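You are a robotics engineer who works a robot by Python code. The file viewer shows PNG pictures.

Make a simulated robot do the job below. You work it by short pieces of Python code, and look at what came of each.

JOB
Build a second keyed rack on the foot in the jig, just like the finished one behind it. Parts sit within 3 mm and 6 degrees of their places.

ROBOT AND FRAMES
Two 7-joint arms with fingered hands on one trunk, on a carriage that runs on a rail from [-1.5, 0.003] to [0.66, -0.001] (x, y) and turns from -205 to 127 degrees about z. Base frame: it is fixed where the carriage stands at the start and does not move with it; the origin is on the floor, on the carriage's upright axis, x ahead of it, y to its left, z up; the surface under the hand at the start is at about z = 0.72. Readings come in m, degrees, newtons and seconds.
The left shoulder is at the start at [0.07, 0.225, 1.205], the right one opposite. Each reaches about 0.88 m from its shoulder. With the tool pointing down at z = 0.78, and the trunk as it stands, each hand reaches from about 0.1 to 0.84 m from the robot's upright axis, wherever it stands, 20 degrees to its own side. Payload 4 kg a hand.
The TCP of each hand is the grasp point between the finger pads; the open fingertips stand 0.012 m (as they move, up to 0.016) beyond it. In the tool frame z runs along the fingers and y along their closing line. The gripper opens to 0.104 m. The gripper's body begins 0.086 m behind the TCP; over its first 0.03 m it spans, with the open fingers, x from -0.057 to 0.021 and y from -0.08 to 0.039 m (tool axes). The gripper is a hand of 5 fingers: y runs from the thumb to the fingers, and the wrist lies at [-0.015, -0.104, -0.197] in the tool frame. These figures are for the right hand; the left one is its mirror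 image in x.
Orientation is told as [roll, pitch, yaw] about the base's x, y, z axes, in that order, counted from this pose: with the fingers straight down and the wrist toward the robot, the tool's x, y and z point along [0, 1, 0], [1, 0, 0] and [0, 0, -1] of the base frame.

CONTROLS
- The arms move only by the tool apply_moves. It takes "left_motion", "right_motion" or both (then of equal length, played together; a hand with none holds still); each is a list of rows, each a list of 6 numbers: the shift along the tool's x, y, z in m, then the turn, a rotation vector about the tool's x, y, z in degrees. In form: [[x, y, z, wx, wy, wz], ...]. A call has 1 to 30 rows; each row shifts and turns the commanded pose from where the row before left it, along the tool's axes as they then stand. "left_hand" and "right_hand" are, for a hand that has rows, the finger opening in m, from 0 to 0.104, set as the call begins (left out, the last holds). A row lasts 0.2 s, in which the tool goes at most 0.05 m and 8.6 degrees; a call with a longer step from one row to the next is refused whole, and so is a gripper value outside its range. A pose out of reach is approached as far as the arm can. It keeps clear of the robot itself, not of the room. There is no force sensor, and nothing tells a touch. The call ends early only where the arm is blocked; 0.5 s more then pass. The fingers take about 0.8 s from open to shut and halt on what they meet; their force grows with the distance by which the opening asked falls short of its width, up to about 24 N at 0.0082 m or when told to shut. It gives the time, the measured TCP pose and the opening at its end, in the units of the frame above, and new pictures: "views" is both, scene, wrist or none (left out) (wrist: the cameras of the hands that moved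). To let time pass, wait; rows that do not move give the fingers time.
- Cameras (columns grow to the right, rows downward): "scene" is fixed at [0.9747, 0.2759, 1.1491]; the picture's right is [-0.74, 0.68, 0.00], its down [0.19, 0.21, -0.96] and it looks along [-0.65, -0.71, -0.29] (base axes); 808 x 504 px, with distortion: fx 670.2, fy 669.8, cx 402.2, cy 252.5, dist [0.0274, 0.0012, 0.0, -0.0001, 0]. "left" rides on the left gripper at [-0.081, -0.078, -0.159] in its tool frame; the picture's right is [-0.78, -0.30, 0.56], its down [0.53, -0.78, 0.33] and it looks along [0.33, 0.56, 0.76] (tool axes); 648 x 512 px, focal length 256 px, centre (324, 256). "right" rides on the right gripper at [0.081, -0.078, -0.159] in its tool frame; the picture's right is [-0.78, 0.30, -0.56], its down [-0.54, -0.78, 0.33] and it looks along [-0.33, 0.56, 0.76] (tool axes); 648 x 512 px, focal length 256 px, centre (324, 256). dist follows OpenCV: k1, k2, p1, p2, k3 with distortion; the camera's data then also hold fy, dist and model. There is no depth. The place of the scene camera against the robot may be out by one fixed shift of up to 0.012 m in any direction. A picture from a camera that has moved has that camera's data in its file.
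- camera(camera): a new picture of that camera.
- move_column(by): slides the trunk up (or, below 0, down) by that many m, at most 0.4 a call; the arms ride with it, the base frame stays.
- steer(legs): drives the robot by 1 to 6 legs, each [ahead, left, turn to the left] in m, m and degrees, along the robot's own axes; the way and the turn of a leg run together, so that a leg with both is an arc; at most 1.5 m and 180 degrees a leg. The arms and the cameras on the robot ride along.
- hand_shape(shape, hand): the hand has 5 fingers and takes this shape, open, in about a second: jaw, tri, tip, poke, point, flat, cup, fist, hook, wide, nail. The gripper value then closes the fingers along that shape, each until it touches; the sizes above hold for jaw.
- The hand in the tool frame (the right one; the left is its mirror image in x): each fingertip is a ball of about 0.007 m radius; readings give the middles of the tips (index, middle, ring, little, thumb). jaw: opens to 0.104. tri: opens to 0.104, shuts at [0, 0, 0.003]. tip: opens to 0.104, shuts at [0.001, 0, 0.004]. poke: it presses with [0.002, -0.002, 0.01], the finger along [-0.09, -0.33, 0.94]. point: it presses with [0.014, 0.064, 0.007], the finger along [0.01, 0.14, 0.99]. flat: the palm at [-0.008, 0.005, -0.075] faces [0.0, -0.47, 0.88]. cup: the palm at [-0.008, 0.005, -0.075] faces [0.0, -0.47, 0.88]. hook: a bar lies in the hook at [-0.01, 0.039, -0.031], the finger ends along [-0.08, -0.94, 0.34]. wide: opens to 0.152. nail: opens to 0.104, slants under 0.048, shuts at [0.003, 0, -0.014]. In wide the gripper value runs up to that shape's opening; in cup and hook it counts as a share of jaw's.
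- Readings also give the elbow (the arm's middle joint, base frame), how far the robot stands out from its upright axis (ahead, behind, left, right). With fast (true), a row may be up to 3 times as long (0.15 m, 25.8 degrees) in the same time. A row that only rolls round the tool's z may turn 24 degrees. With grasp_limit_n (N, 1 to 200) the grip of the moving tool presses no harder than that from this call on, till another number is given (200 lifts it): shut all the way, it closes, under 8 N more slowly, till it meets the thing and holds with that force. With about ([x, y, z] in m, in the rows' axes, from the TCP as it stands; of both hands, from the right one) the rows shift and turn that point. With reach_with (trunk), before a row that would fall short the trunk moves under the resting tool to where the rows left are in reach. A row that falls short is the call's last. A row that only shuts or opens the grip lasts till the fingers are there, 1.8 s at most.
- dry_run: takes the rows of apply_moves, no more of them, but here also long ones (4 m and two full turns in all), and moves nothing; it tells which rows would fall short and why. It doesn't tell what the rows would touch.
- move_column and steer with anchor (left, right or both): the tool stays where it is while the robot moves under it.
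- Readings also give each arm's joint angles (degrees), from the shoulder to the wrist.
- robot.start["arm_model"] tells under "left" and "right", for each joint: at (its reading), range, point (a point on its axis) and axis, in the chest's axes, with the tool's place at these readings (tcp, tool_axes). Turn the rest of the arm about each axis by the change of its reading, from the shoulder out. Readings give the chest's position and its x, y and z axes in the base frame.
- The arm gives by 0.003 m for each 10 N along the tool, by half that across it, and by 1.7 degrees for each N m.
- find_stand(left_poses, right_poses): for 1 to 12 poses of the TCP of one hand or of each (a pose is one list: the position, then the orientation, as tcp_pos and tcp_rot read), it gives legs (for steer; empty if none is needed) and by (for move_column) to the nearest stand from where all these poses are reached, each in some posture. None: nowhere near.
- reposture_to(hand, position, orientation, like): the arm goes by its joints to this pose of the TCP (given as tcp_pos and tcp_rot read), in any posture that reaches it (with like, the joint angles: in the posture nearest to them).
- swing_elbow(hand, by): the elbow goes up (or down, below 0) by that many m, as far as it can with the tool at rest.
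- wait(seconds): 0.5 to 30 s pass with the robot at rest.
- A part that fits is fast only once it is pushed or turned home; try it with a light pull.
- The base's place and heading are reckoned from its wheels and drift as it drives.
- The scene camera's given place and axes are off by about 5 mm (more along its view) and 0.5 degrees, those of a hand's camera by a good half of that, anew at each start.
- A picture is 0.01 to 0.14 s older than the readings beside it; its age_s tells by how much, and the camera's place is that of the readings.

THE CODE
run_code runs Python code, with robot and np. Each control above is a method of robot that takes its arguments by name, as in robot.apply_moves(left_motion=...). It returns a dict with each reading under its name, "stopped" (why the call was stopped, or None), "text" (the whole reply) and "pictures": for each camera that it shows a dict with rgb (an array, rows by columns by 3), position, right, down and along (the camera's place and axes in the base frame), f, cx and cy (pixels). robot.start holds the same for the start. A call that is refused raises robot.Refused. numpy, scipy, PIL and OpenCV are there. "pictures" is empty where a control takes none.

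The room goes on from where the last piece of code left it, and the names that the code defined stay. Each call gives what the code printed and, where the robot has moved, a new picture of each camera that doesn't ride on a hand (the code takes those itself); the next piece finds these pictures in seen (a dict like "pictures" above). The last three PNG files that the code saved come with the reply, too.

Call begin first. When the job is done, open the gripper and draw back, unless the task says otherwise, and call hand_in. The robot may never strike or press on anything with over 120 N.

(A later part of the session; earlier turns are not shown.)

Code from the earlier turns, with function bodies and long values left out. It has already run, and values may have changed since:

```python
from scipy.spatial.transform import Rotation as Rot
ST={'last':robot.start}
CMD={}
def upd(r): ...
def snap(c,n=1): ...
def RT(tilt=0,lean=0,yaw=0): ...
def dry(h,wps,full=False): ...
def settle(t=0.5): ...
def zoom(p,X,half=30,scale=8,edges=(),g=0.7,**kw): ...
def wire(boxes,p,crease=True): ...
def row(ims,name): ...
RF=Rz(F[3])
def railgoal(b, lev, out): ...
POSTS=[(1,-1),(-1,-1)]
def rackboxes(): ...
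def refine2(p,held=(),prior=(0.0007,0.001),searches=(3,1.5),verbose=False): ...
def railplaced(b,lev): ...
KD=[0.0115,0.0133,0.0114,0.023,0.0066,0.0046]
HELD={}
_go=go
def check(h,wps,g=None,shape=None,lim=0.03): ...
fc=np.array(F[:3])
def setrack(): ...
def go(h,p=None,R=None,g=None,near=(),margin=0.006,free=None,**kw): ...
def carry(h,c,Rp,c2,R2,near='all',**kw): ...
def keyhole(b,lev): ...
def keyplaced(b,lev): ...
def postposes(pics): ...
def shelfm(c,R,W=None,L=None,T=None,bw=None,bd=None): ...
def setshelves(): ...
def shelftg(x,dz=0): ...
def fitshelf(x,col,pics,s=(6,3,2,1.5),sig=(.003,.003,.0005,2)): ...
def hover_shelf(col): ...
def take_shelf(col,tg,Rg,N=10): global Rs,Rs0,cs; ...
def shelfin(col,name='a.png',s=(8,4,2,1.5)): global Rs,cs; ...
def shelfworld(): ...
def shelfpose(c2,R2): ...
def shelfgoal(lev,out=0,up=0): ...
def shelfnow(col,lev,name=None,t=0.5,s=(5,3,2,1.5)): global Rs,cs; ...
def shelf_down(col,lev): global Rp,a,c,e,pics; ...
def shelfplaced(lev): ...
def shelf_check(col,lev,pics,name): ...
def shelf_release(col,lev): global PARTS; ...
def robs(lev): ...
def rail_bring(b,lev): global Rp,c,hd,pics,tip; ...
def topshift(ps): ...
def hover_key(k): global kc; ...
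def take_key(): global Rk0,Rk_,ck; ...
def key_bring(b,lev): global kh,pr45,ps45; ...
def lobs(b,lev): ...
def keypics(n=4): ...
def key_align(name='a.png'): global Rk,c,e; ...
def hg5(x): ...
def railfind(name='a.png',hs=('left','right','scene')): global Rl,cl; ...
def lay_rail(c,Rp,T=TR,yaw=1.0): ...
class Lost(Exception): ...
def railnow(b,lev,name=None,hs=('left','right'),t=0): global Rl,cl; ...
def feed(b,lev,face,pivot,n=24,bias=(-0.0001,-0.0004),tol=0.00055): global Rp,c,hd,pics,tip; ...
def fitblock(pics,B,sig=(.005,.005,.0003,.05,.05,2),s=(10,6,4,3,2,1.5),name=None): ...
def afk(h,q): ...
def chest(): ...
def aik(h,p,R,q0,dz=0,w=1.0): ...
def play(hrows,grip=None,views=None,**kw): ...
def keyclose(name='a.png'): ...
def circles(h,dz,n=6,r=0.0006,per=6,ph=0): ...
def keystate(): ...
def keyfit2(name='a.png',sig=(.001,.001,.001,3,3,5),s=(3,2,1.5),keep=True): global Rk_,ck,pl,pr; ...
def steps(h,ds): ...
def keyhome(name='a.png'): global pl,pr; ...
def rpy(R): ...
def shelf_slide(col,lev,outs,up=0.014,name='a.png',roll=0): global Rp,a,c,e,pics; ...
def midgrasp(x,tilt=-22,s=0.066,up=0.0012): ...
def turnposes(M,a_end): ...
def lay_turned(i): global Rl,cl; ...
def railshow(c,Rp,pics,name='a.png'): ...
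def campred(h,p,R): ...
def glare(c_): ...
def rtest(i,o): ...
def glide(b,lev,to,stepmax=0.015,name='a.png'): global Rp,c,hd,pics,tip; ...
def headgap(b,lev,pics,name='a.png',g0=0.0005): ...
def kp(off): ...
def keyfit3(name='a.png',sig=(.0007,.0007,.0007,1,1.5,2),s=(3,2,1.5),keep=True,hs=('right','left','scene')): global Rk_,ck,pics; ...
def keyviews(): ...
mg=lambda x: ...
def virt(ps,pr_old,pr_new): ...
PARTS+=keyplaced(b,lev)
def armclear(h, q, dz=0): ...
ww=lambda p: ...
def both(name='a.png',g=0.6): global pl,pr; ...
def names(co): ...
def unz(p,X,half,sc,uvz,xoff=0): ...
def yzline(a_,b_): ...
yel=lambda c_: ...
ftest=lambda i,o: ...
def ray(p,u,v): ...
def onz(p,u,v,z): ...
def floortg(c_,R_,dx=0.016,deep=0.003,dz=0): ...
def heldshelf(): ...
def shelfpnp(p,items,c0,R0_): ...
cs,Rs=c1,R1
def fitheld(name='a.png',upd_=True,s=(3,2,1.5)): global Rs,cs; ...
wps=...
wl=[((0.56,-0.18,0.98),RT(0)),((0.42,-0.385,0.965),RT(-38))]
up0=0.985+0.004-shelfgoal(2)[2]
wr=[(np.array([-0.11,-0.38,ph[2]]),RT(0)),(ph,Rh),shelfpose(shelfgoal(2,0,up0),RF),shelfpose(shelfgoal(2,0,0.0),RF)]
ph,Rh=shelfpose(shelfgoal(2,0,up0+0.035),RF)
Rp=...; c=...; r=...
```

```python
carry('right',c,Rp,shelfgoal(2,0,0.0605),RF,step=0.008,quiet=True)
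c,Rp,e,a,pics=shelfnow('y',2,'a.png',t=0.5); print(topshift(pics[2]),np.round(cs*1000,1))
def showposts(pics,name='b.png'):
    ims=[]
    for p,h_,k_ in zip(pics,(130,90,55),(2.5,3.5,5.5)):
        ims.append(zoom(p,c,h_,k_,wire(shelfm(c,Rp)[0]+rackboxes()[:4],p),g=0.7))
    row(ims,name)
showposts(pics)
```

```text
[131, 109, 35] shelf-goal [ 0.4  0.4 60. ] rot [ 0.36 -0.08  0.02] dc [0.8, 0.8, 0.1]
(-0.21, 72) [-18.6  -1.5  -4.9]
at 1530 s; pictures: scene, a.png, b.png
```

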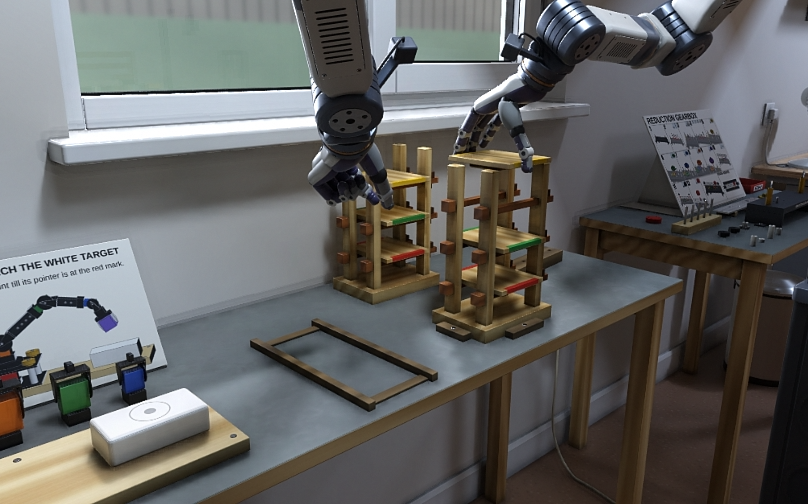

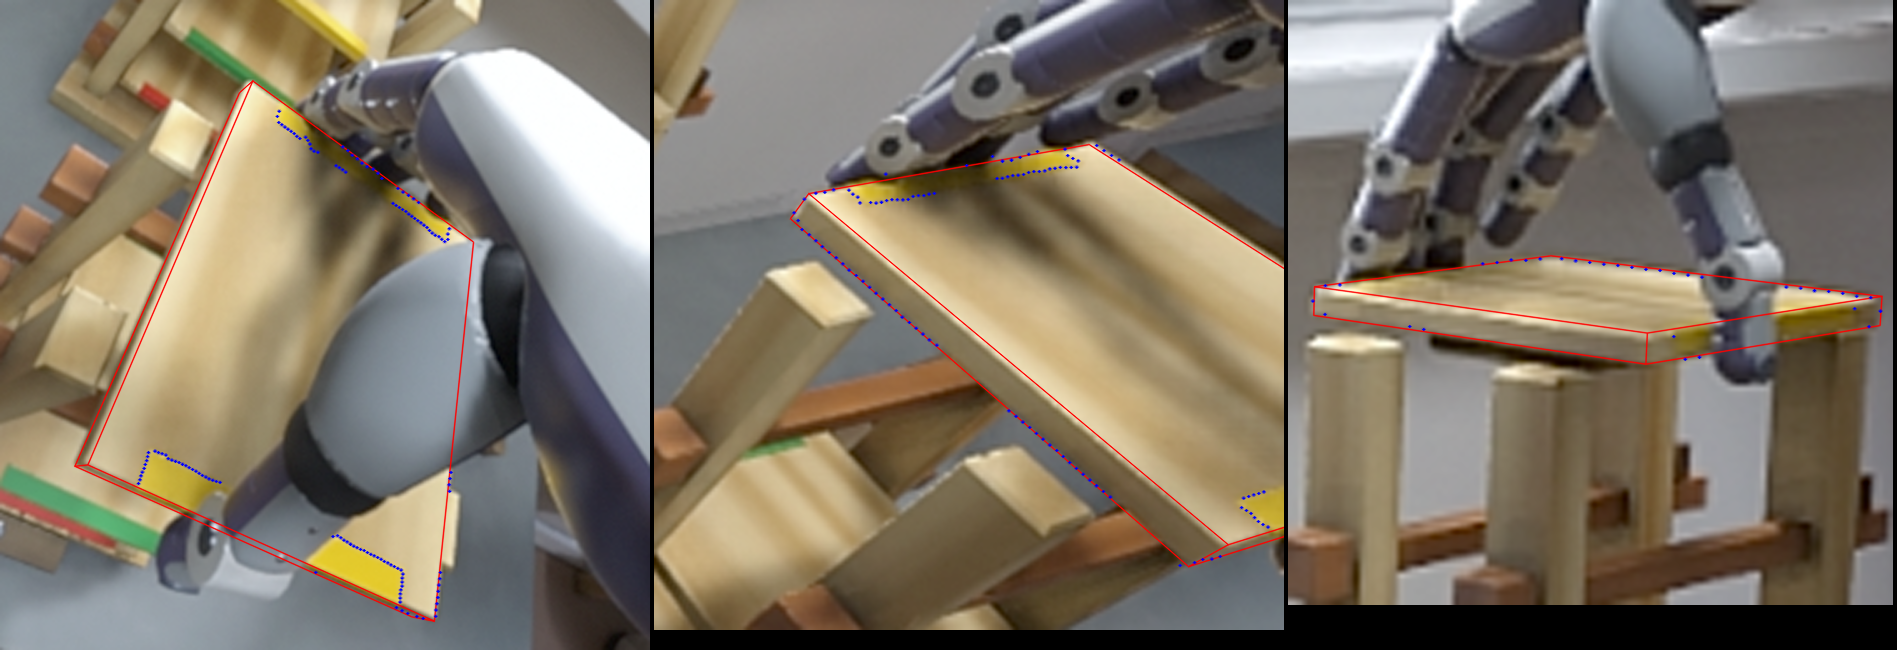

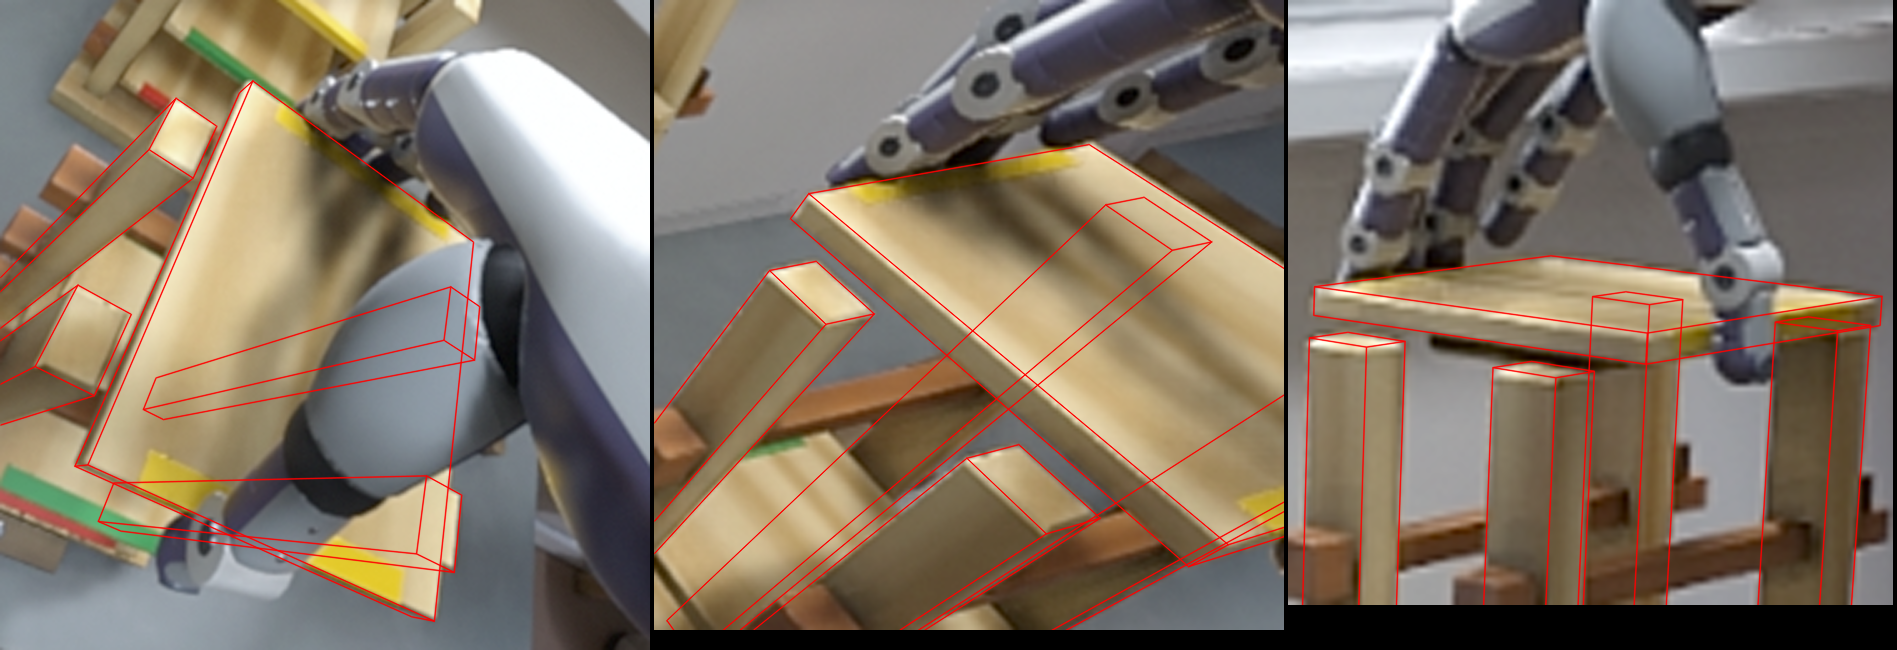

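```python
carry('right',c,Rp,shelfgoal(2,0,0.0535),RF,step=0.0025,quiet=True)
c,Rp,e,a,pics=shelfnow('y',2,'a.png',t=0); print(topshift(pics[2]),np.round(cs*1000,1))
```

```text
[134, 89, 34] shelf-goal [ 0.5 -0.6 54.5] rot [ 0.48 -0.41  0.02] dc [0.5, 0.8, 0.1]
(-0.22, 72) [-17.9  -1.6  -5.4]
at 1531 s; pictures: scene, a.png
```

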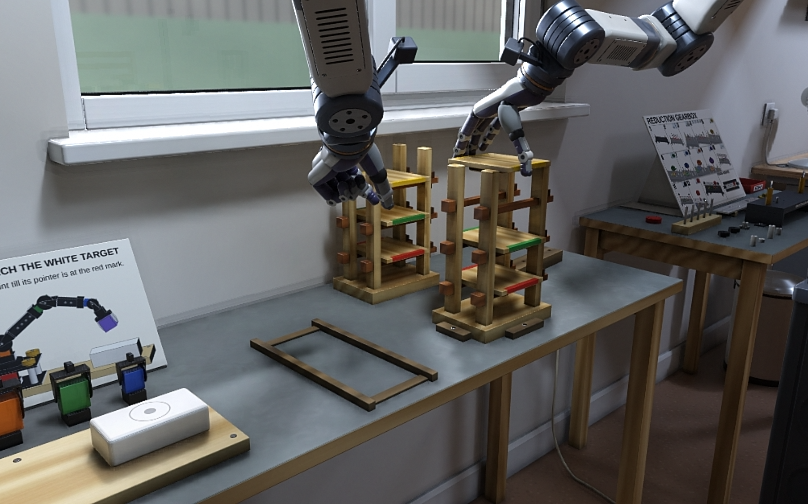

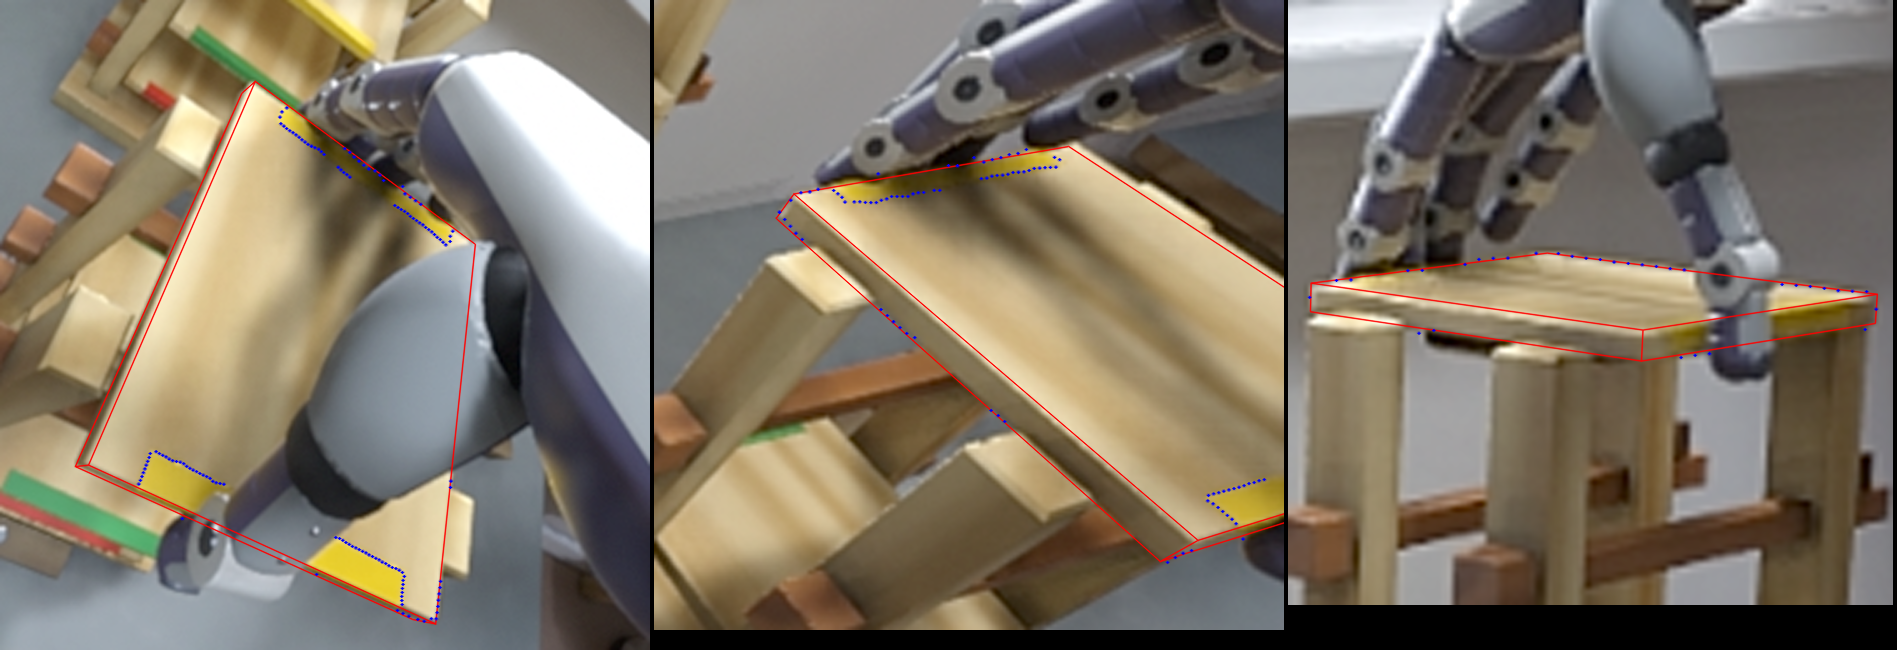

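```python
for up in (0.047,0.036,0.024):
    carry('right',c,Rp,shelfgoal(2,0,up),RF,step=0.003,quiet=True)
    c,Rp,e,a,pics=shelfnow('y',2,'a.png',t=0); ts=topshift(pics[2]); print(ts,np.round(cs*1000,1))
    if abs(e[2]-up)>0.002 or np.abs(a).max()>1.6 or abs(ts[0]+0.25)>0.8: print('halt'); break
```

```text
[133, 89, 26] shelf-goal [-0.7  0.2 46.4] rot [-0.36  0.   -0.06] dc [0.3, 0.8, 0.1]
(-0.06, 71) [-18.4  -1.4  -4.8]
[136, 91, 17] shelf-goal [ 0.3  0.1 36.6] rot [-0.01  0.36 -0.07] dc [1.0, 0.8, 0.1]
(-0.05, 64) [-18.6  -1.4  -4.4]
[128, 68, 12] shelf-goal [ 0.3 -0.2 23.9] rot [0.36 0.38 0.19] dc [0.4, 0.8, 0.1]
(-0.27, 62) [-18.1  -1.6  -5.3]
at 1534 s; pictures: scene, a.png
```

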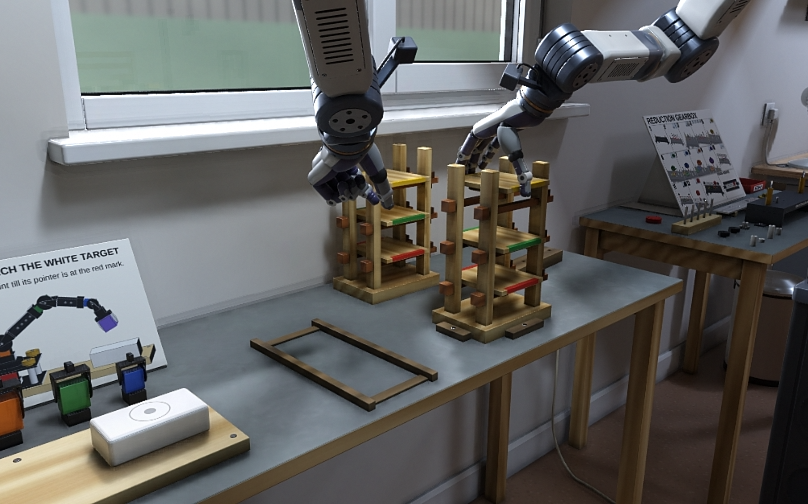

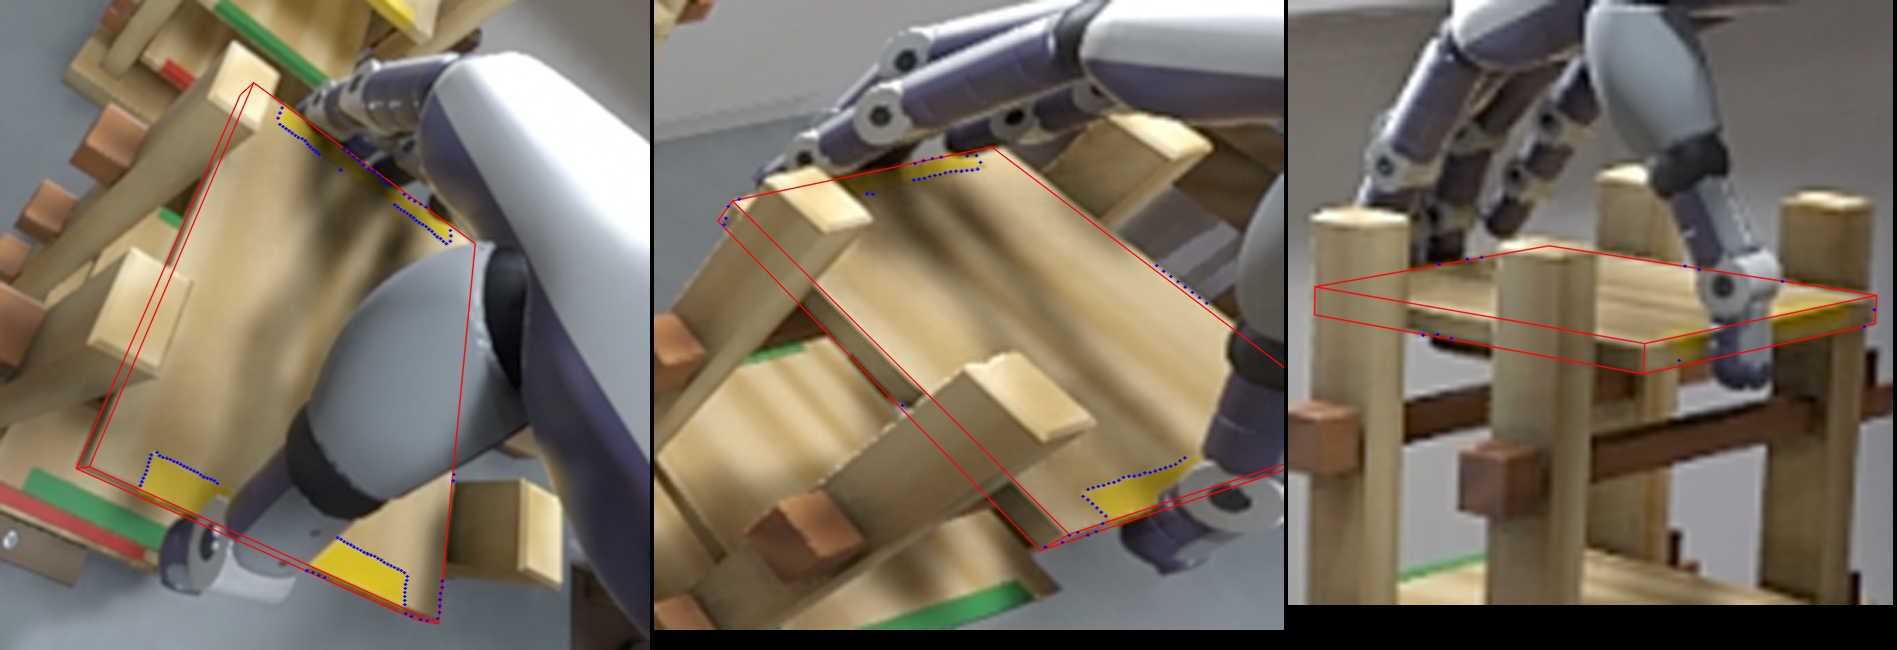

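```python
ok=shelf_down('y',2); print(ok,topshift(pics[2]),np.round(cs*1000,1),ST['last']['right_grip_width'])
```

```text
[125, 57, 12] shelf-goal [-0.   0.1 10. ] rot [ 0.31 -0.45  0.21] dc [0.4, 0.7, 0.1]
creep ok cmd [ 0.1771 -0.4009  0.9325] meas [ 0.1774 -0.4029  0.9308] [1.6, -2.7, -89.5] lag mm [-1.7 -1.7]
[125, 63, 9] shelf-goal [-0.8 -0.8  3.9] rot [-0.06  0.39 -0.06] dc [0.6, 0.8, 0.1]
creep ok cmd [ 0.1771 -0.4009  0.9271] meas [ 0.1795 -0.403   0.9272] [1.7, -2.8, -89.3] lag mm [-3.5 -1.3  0.1]
[129, 61, 11] shelf-goal [-1.1 -0.9 -1.8] rot [-0.57  0.86 -0.24] dc [1.7, 0.8, 0.1]
True (-0.41, 59) [-19.6  -1.1  -3.9] 0.1161
at 1537 s; pictures: scene, a.png
```

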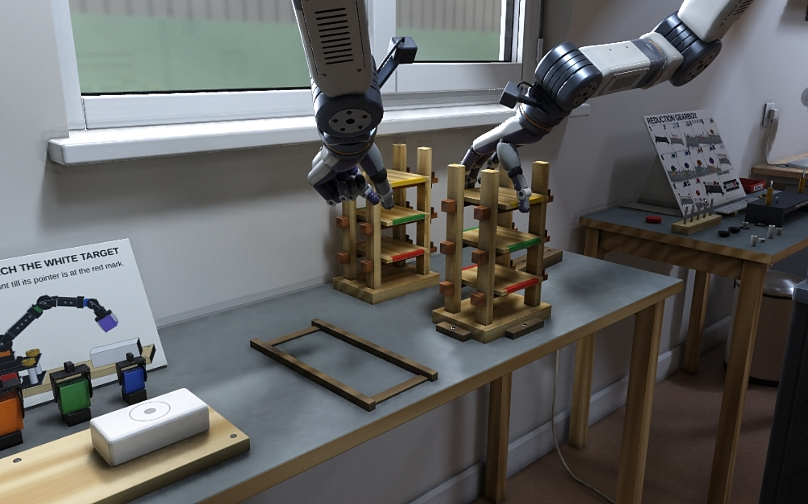

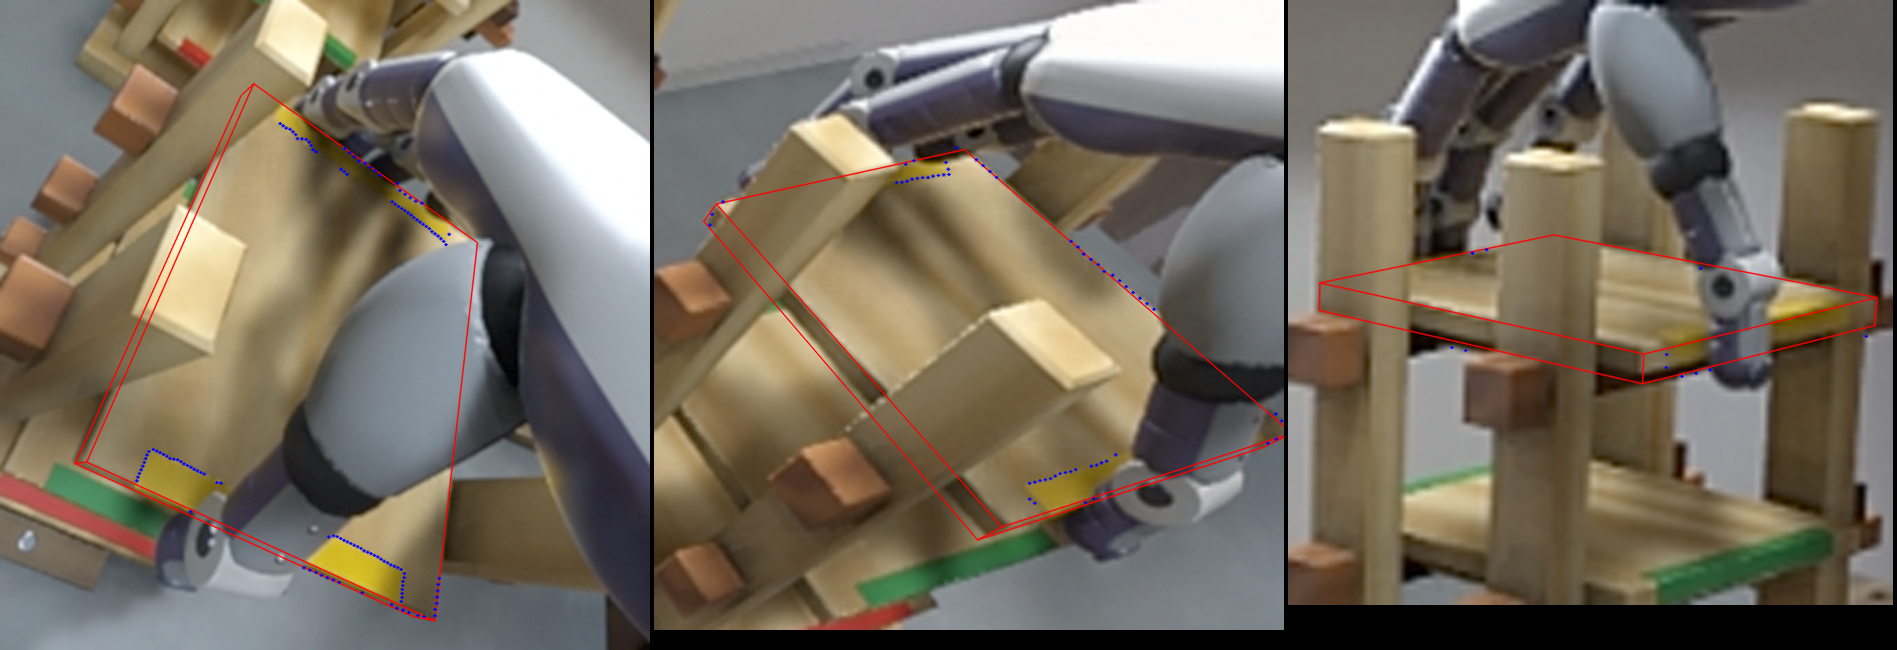

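```python
r=_go('right',CMD['right'][0]+[0,0,0.0005],g=0.134,hold=5); HELD['right']=None
print(r['right_fingertips'])
ps=snap('scene',2); print(topshift(ps))
p0,Ra=CMD['right']; wr=[(p0+[0,0,0.03],Ra),(p0+[0,0,0.095],Ra)]
check('right',wr); dry('right',wr)
```

```text
right at [ 0.1769 -0.4011  0.9249] [1.5, -2.6, -89.5] err mm [-0.2 -0.2 -2.7] deg [0.5 0.3 0. ] w 0.1337
[[0.0059, 0.074, -0.0065], [-0.0118, 0.0739, -0.006], [-0.0279, 0.0738, -0.0097], [-0.0431, 0.0674, -0.028], [0.0015, -0.0752, -0.0066]]
(-0.13, 64)
[ 0.177 -0.401  0.958] {'rack': (np.float64(19.5), 0.0, 18), 'rail': (np.float64(25.4), 0.0, 20)}
[ 0.177 -0.401  1.023] {'rack': (np.float64(25.8), 0.0, 3)}
every row is in reach
at 1539 s; pictures: scene
```

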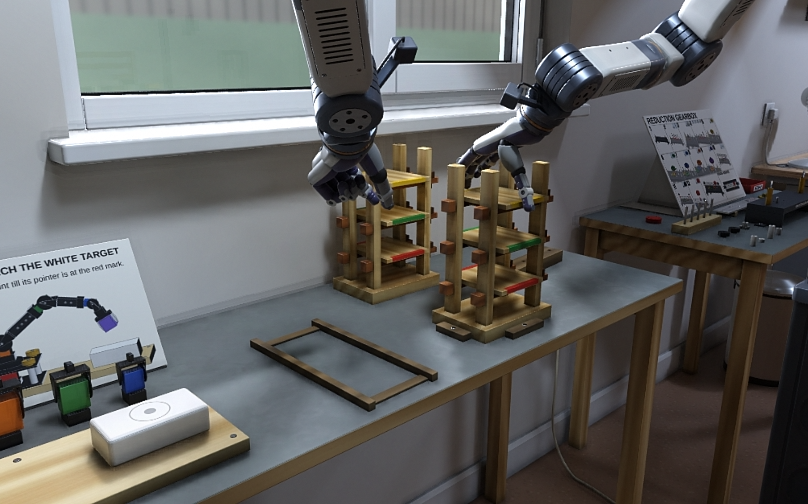

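```python
go('right',*wr[0],step=0.006,free=False)
PARTS+=shelfplaced(2); setrack()
go('right',*wr[1],step=0.012)
settle(); pics=[refine2(snap(h,2)) for h in ('right','left','scene')]; shelf_check('y',2,pics,'a.png'); print(topshift(pics[2]))
```

```text
right at [ 0.1775 -0.4024  0.9559] [1.5, -2.6, -89.5] err mm [ 0.4 -1.5 -1.7] deg [0.5 0.3 0. ] w 0.1337
right at [ 0.1787 -0.3994  1.0192] [1.7, -2.6, -89.3] err mm [ 1.6  1.5 -3.4] deg [0.5 0.1 0.2] w 0.1337
y [138, 106, 18] off mm [ 0.  -0.1 -0. ] deg [ 0.22  0.34 -0.16]
(-0.25, 70)
at 1543 s; pictures: scene, a.png
```

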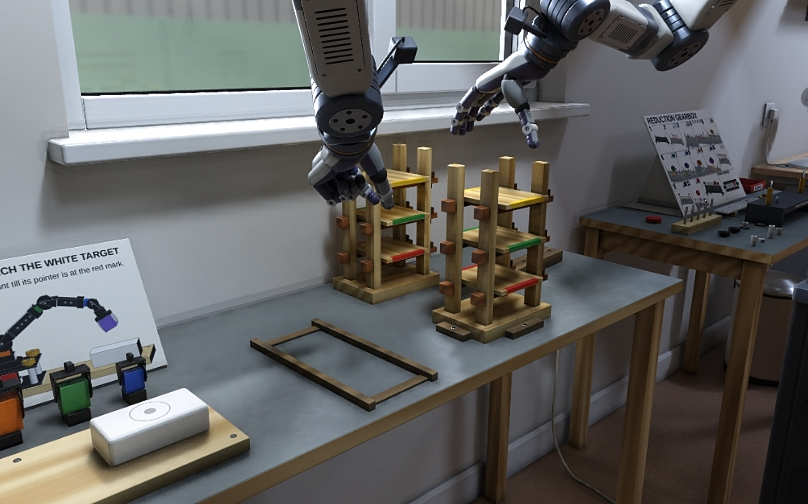

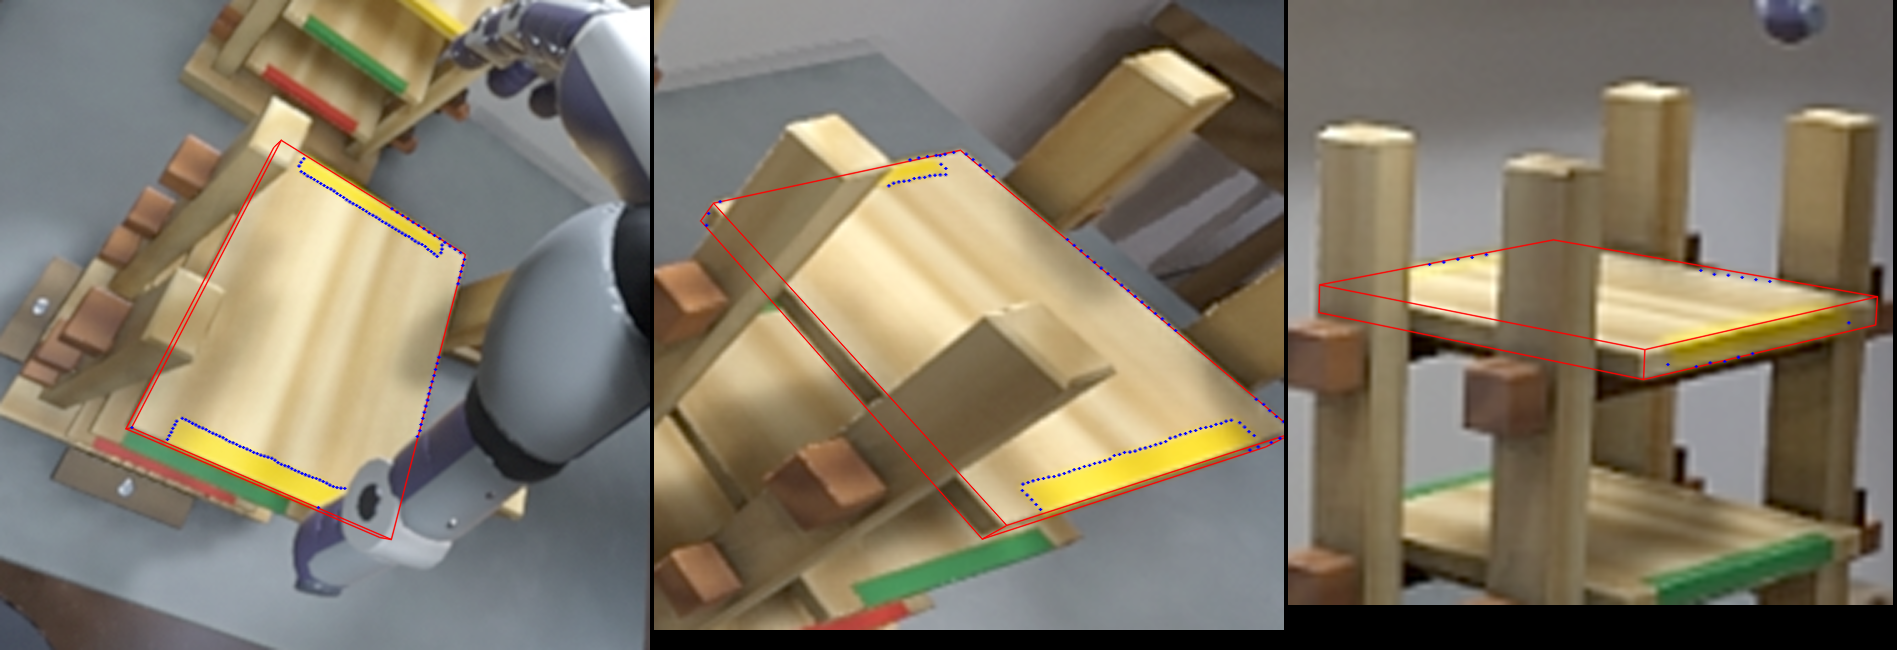

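```python
print(KD,POSTS)
pp=postposes(pics)
for lev in (0,1,2):
    for b in (-1,1):
        print(b,lev,end=' '); headgap(b,lev,pics,name=None)
for col,lev in (('r',0),('g',1),('y',2)): shelf_check(col,lev,pics,None)
both('a.png')
```

```text
[0.0112, 0.0128, 0.0106, 0.0209, 0.0066, 0.0045] [(1, -1), (-1, -1), (1, 1), (-1, 1)]
(1, -1) [55, 100, 101] holes [[-0.5, -0.4, 0.1], [-0.3, -0.2, 0.1], [0.0, 0.0, 0.1]] rot [-0.18  0.23  0.2 ]
(-1, -1) [16, 48, 34] holes [[0.4, 0.0, 0.3], [0.0, 0.0, 0.3], [-0.4, 0.0, 0.3]] rot [-0.01 -0.35 -0.48]
(1, 1) [42, 107, 94] holes [[0.2, -0.1, -0.1], [0.2, -0.0, -0.1], [0.3, 0.0, -0.1]] rot [-0.06  0.03  1.54]
(-1, 1) [7, 20, 87] holes [[-0.3, -0.4, -0.3], [-0.0, -0.2, -0.3], [0.2, -0.0, -0.3]] rot [-0.14  0.2  -0.47]
-1 0 [7, 2, 9] head [ 0.23 -0.06 -0.  ]
1 0 [6, 1, 8] head [ 0.27 -0.   -0.04]
-1 1 [10, 3, 8] head [ 1.03 -0.08  0.02]
1 1 [7, 0, 7] head [ 3.14  0.1  -0.03]
-1 2 [18, 9, 9] head [-0.26 -0.06 -0.04]
1 2 [7, 0, 18] head [ 0.91  0.06 -0.2 ]
r [16, 48, 41] off mm [-0.6  0.3  0.1] deg [ 0.13  0.44 -1.07]
g [59, 67, 25] off mm [ 0.6  0.6 -0.1] deg [-0.09 -0.09 -0.25]
y [138, 106, 18] off mm [ 0.  -0.1 -0. ] deg [ 0.22  0.34 -0.16]
at 1543 s; pictures: scene, a.png
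```

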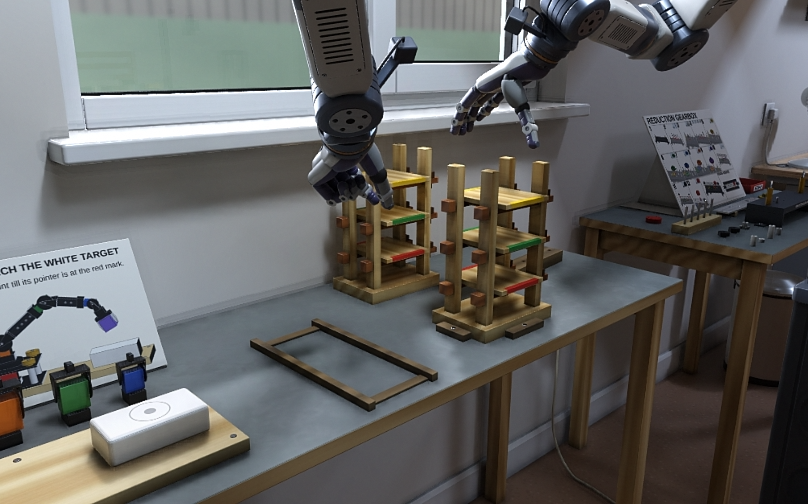

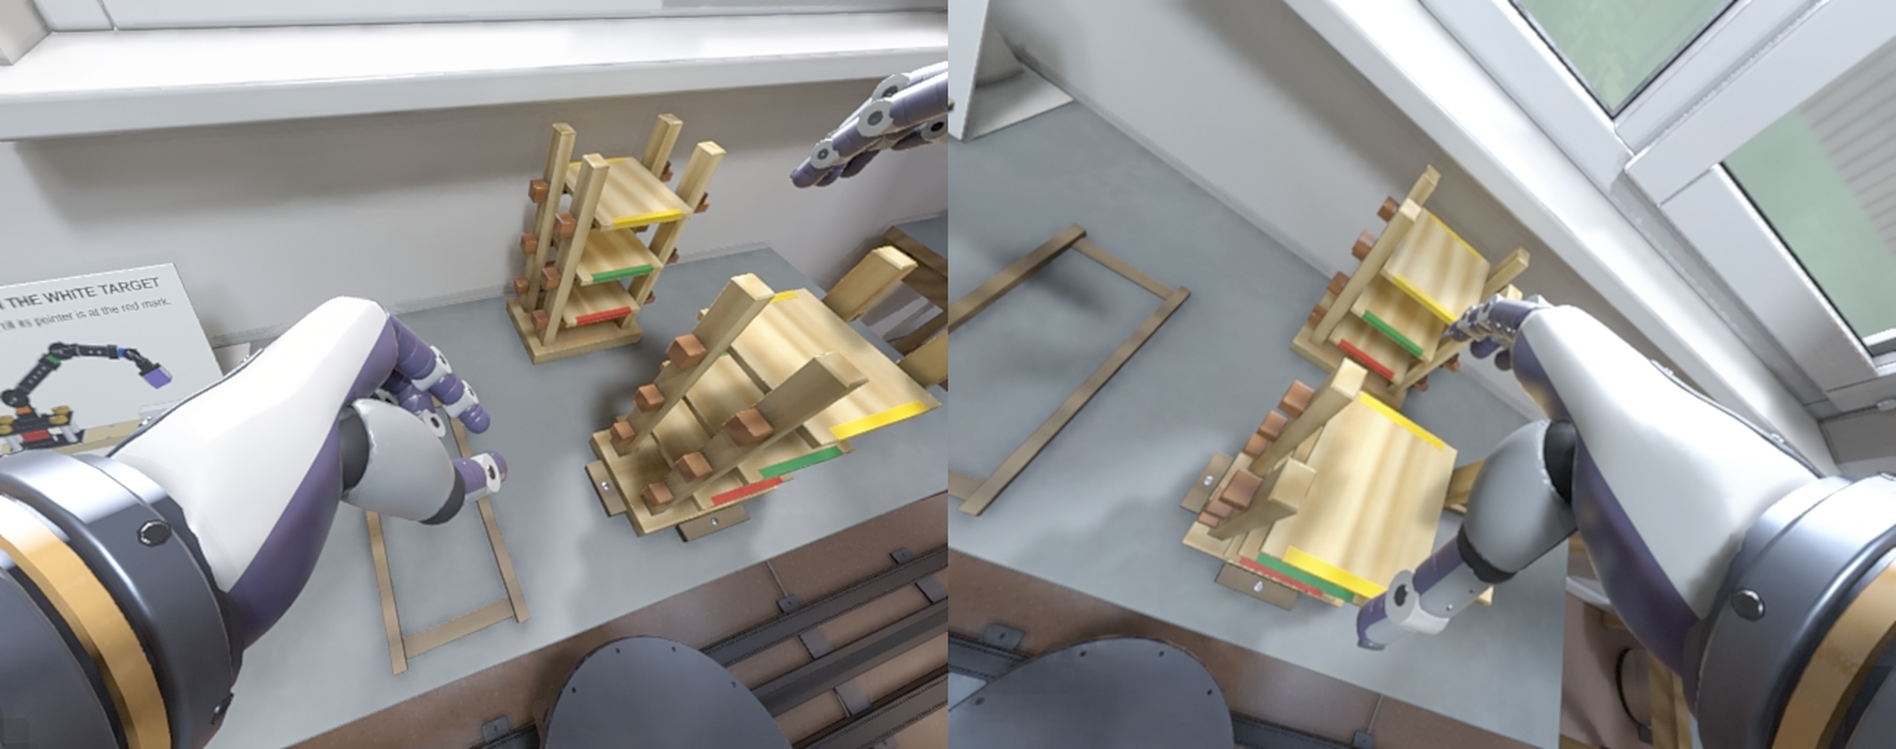

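```python
wr=[((0.0,-0.37,1.03),RT(0)),((-0.05,-0.36,0.98),RT(0))]
check('right',wr); dry('right',wr)
wl=[((0.37,-0.34,0.90),RT(-10)),((0.325,-0.32,0.85),RT(10))]
check('left',wl); dry('left',wl)
```

```text
[ 0.   -0.37  1.03] {}
[-0.05 -0.36  0.98] {}
every row is in reach
[ 0.37 -0.34  0.9 ] {}
[ 0.325 -0.32   0.85 ] {}
every row is in reach
at 1543 s; pictures: scene
```

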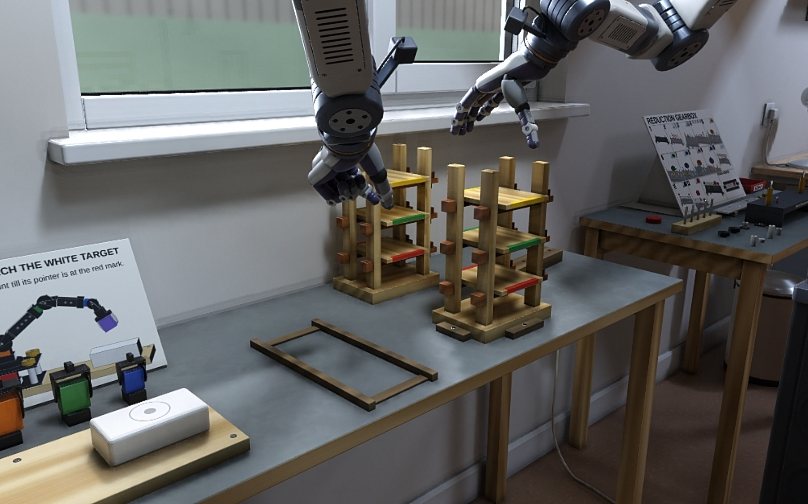

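```python
def posefor(h,cam,R):
    s=1 if h=='right' else -1
    return np.array(cam)-R@np.array([0.081*s,-0.078,-0.159]),R
for R_ in (RT(0,-20,0),RT(0,-25,10),RT(-15,-20,10),RT(0,-10,0)):
    p_,_=posefor('left',(0.232,-0.27,0.94),R_); pos,pf=campred('left',p_,R_)
    print(np.round(p_,3),[np.round(pf(railgoal(b,lev,0))).tolist() for b in (1,-1) for lev in (0,1,2)])
    check('left',[wl[0],(p_,R_)]); dry('left',[wl[0],(p_,R_)])
print()
for R_ in (RT(0,-20,0),RT(15,-20,0),RT(15,-20,20),RT(0,-10,30)):
    p_,_=posefor('right',(0.04,-0.27,0.96),R_); pos,pf=campred('right',p_,R_)
    print(np.round(p_,3),[np.round(pf(keyhole(b,lev))).tolist() for b in (1,-1) for lev in (0,1,2)])
    check('right',wr+[(p_,R_)]); dry('right',wr+[(p_,R_)])
```

```text
[ 0.313 -0.398  0.817] [[473.0, 302.0], [425.0, 232.0], [337.0, 101.0], [427.0, 238.0], [385.0, 176.0], [321.0, 82.0]]
[ 0.37 -0.34  0.9 ] {}
[ 0.313 -0.398  0.817] {}
every row is in reach
[ 0.336 -0.392  0.829] [[522.0, 316.0], [477.0, 233.0], [397.0, 87.0], [478.0, 241.0], [439.0, 170.0], [382.0, 66.0]]
[ 0.37 -0.34  0.9 ] {}
[ 0.336 -0.392  0.829] {}
every row is in reach
[ 0.3   -0.388  0.8  ] [[437.0, 322.0], [417.0, 244.0], [375.0, 87.0], [416.0, 251.0], [397.0, 179.0], [365.0, 62.0]]
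[ 0.37 -0.34  0.9 ] {}
[ 0.3   -0.388  0.8  ] {}
every row is in reach
[ 0.313 -0.374  0.797] [[442.0, 258.0], [398.0, 192.0], [302.0, 49.0], [400.0, 199.0], [357.0, 136.0], [283.0, 26.0]]
[ 0.37 -0.34  0.9 ] {}
[ 0.313 -0.374  0.797] {}
every row is in reach

[-0.041 -0.398  0.837] [[100.0, 282.0], [127.0, 202.0], [177.0, 49.0], [167.0, 222.0], [199.0, 155.0], [249.0, 51.0]]
[ 0.   -0.37  1.03] {}
[-0.05 -0.36  0.98] {}
[-0.041 -0.398  0.837] {}
every row is in reach
[-0.006 -0.398  0.82 ] [[173.0, 322.0], [181.0, 246.0], [196.0, 102.0], [217.0, 257.0], [232.0, 190.0], [256.0, 84.0]]
[ 0.   -0.37  1.03] {}
[-0.05 -0.36  0.98] {}
[-0.006 -0.398  0.82 ] {}
every row is in reach
[ 0.04  -0.406  0.82 ] [[231.0, 328.0], [255.0, 261.0], [298.0, 142.0], [282.0, 277.0], [310.0, 219.0], [352.0, 131.0]]
[ 0.   -0.37  1.03] {}
[-0.05 -0.36  0.98] {}
[ 0.04  -0.406  0.82 ] {'rack': (np.float64(28.9), 1.0, 2), 'rail': (np.float64(13.4), 1.0, 2)}
every row is in reach
[ 0.022 -0.401  0.817] [[223.0, 270.0], [266.0, 217.0], [350.0, 115.0], [287.0, 242.0], [333.0, 196.0], [407.0, 124.0]]
[ 0.   -0.37  1.03] {}
[-0.05 -0.36  0.98] {}
[ 0.022 -0.401  0.817] {'rack': (np.float64(21.5), 1.0, 1), 'rail': (np.float64(-0.1), 1.0, 3)}
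every row is in reach
at 1543 s; pictures: scene
```

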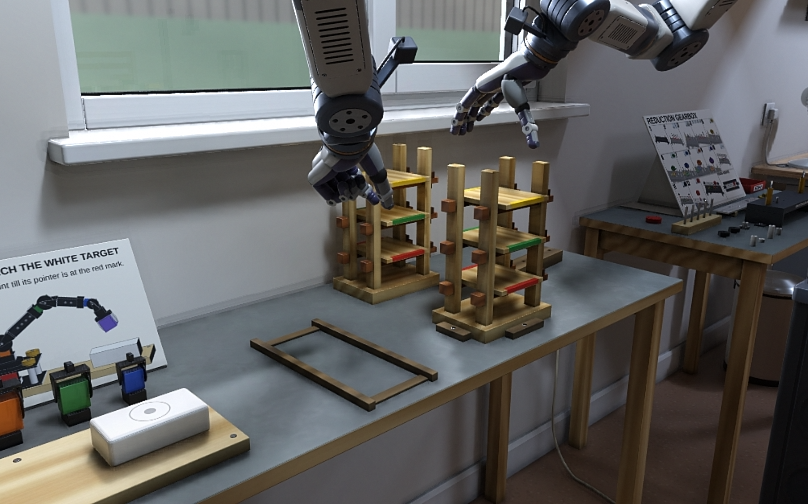

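```python
for q,Q in wr:
    r=go('right',q,Q,step=0.03)
r=upd(robot.hand_shape(shape='tri',hand='right')); _go('right',g=0.056,hold=3,quiet=True)
pR=posefor('right',(0.04,-0.27,0.96),RT(15,-20,0)); go('right',*pR,step=0.025,astep=5)
pL=posefor('left',(0.232,-0.27,0.94),RT(0,-20,0)); go('left',*wl[0],step=0.03); go('left',*pL,step=0.02,astep=5)
both('a.png')
pics=[refine2(snap(h,4)) for h in ('right','left','scene')]
row([zoom(pics[1],railgoal(b,lev,0),22,7,wire(railplaced(b,lev),pics[1]),g=0.6) for b in (1,-1) for lev in (0,1,2)],'b.png')
row([zoom(pics[0],keyhole(b,lev),22,7,wire(keyplaced(b,lev),pics[0]),g=0.6) for b in (1,-1) for lev in (0,1,2)],'c.png')
for b in (1,-1):
    for lev in (0,1,2):
        print(b,lev,end=' '); headgap(b,lev,pics,name=None)
```

```text
right at [-0.0005 -0.3698  1.0299] [-0.4, -0.3, -90.2] err mm [-0.5  0.2 -0.1] deg [-0.3  0.4 -0.2] w 0.1337
right at [-0.0492 -0.36    0.9772] [0.0, 0.1, -90.2] err mm [ 0.8  0.  -2.8] deg [ 0.1 -0.  -0.2] w 0.1337
right at [-0.0063 -0.4006  0.8217] [16.1, -19.5, -95.4] err mm [ 0.2 -2.9  1.2] deg [-0.2 -0.2  0. ] w 0.0558
left at [ 0.3687 -0.339   0.8992] [-10.0, 0.3, -89.9] err mm [-1.3  1.  -0.8] deg [0.3 0.  0.1] w 0.0109
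left at [ 0.3123 -0.3983  0.8175] [0.0, -19.8, -89.6] err mm [-0.7 -0.6  0.2] deg [0.2 0.  0.4] w 0.0109
1 0 [10, 9, 8] head [-0.52  0.04 -0.06]
1 1 [6, 37, 7] head [ 0.36  0.1  -0.33]
1 2 [20, 22, 0] head [ 0.44 -0.03 -0.53]
-1 0 [12, 0, 2] head [ 0.58 -0.07  0.06]
-1 1 [7, 12, 3] head [-0.41  0.03 -0.12]
-1 2 [8, 0, 7] head [-0.01  0.05 -0.16]
at 1555 s; pictures: scene, a.png, b.png, c.png
```

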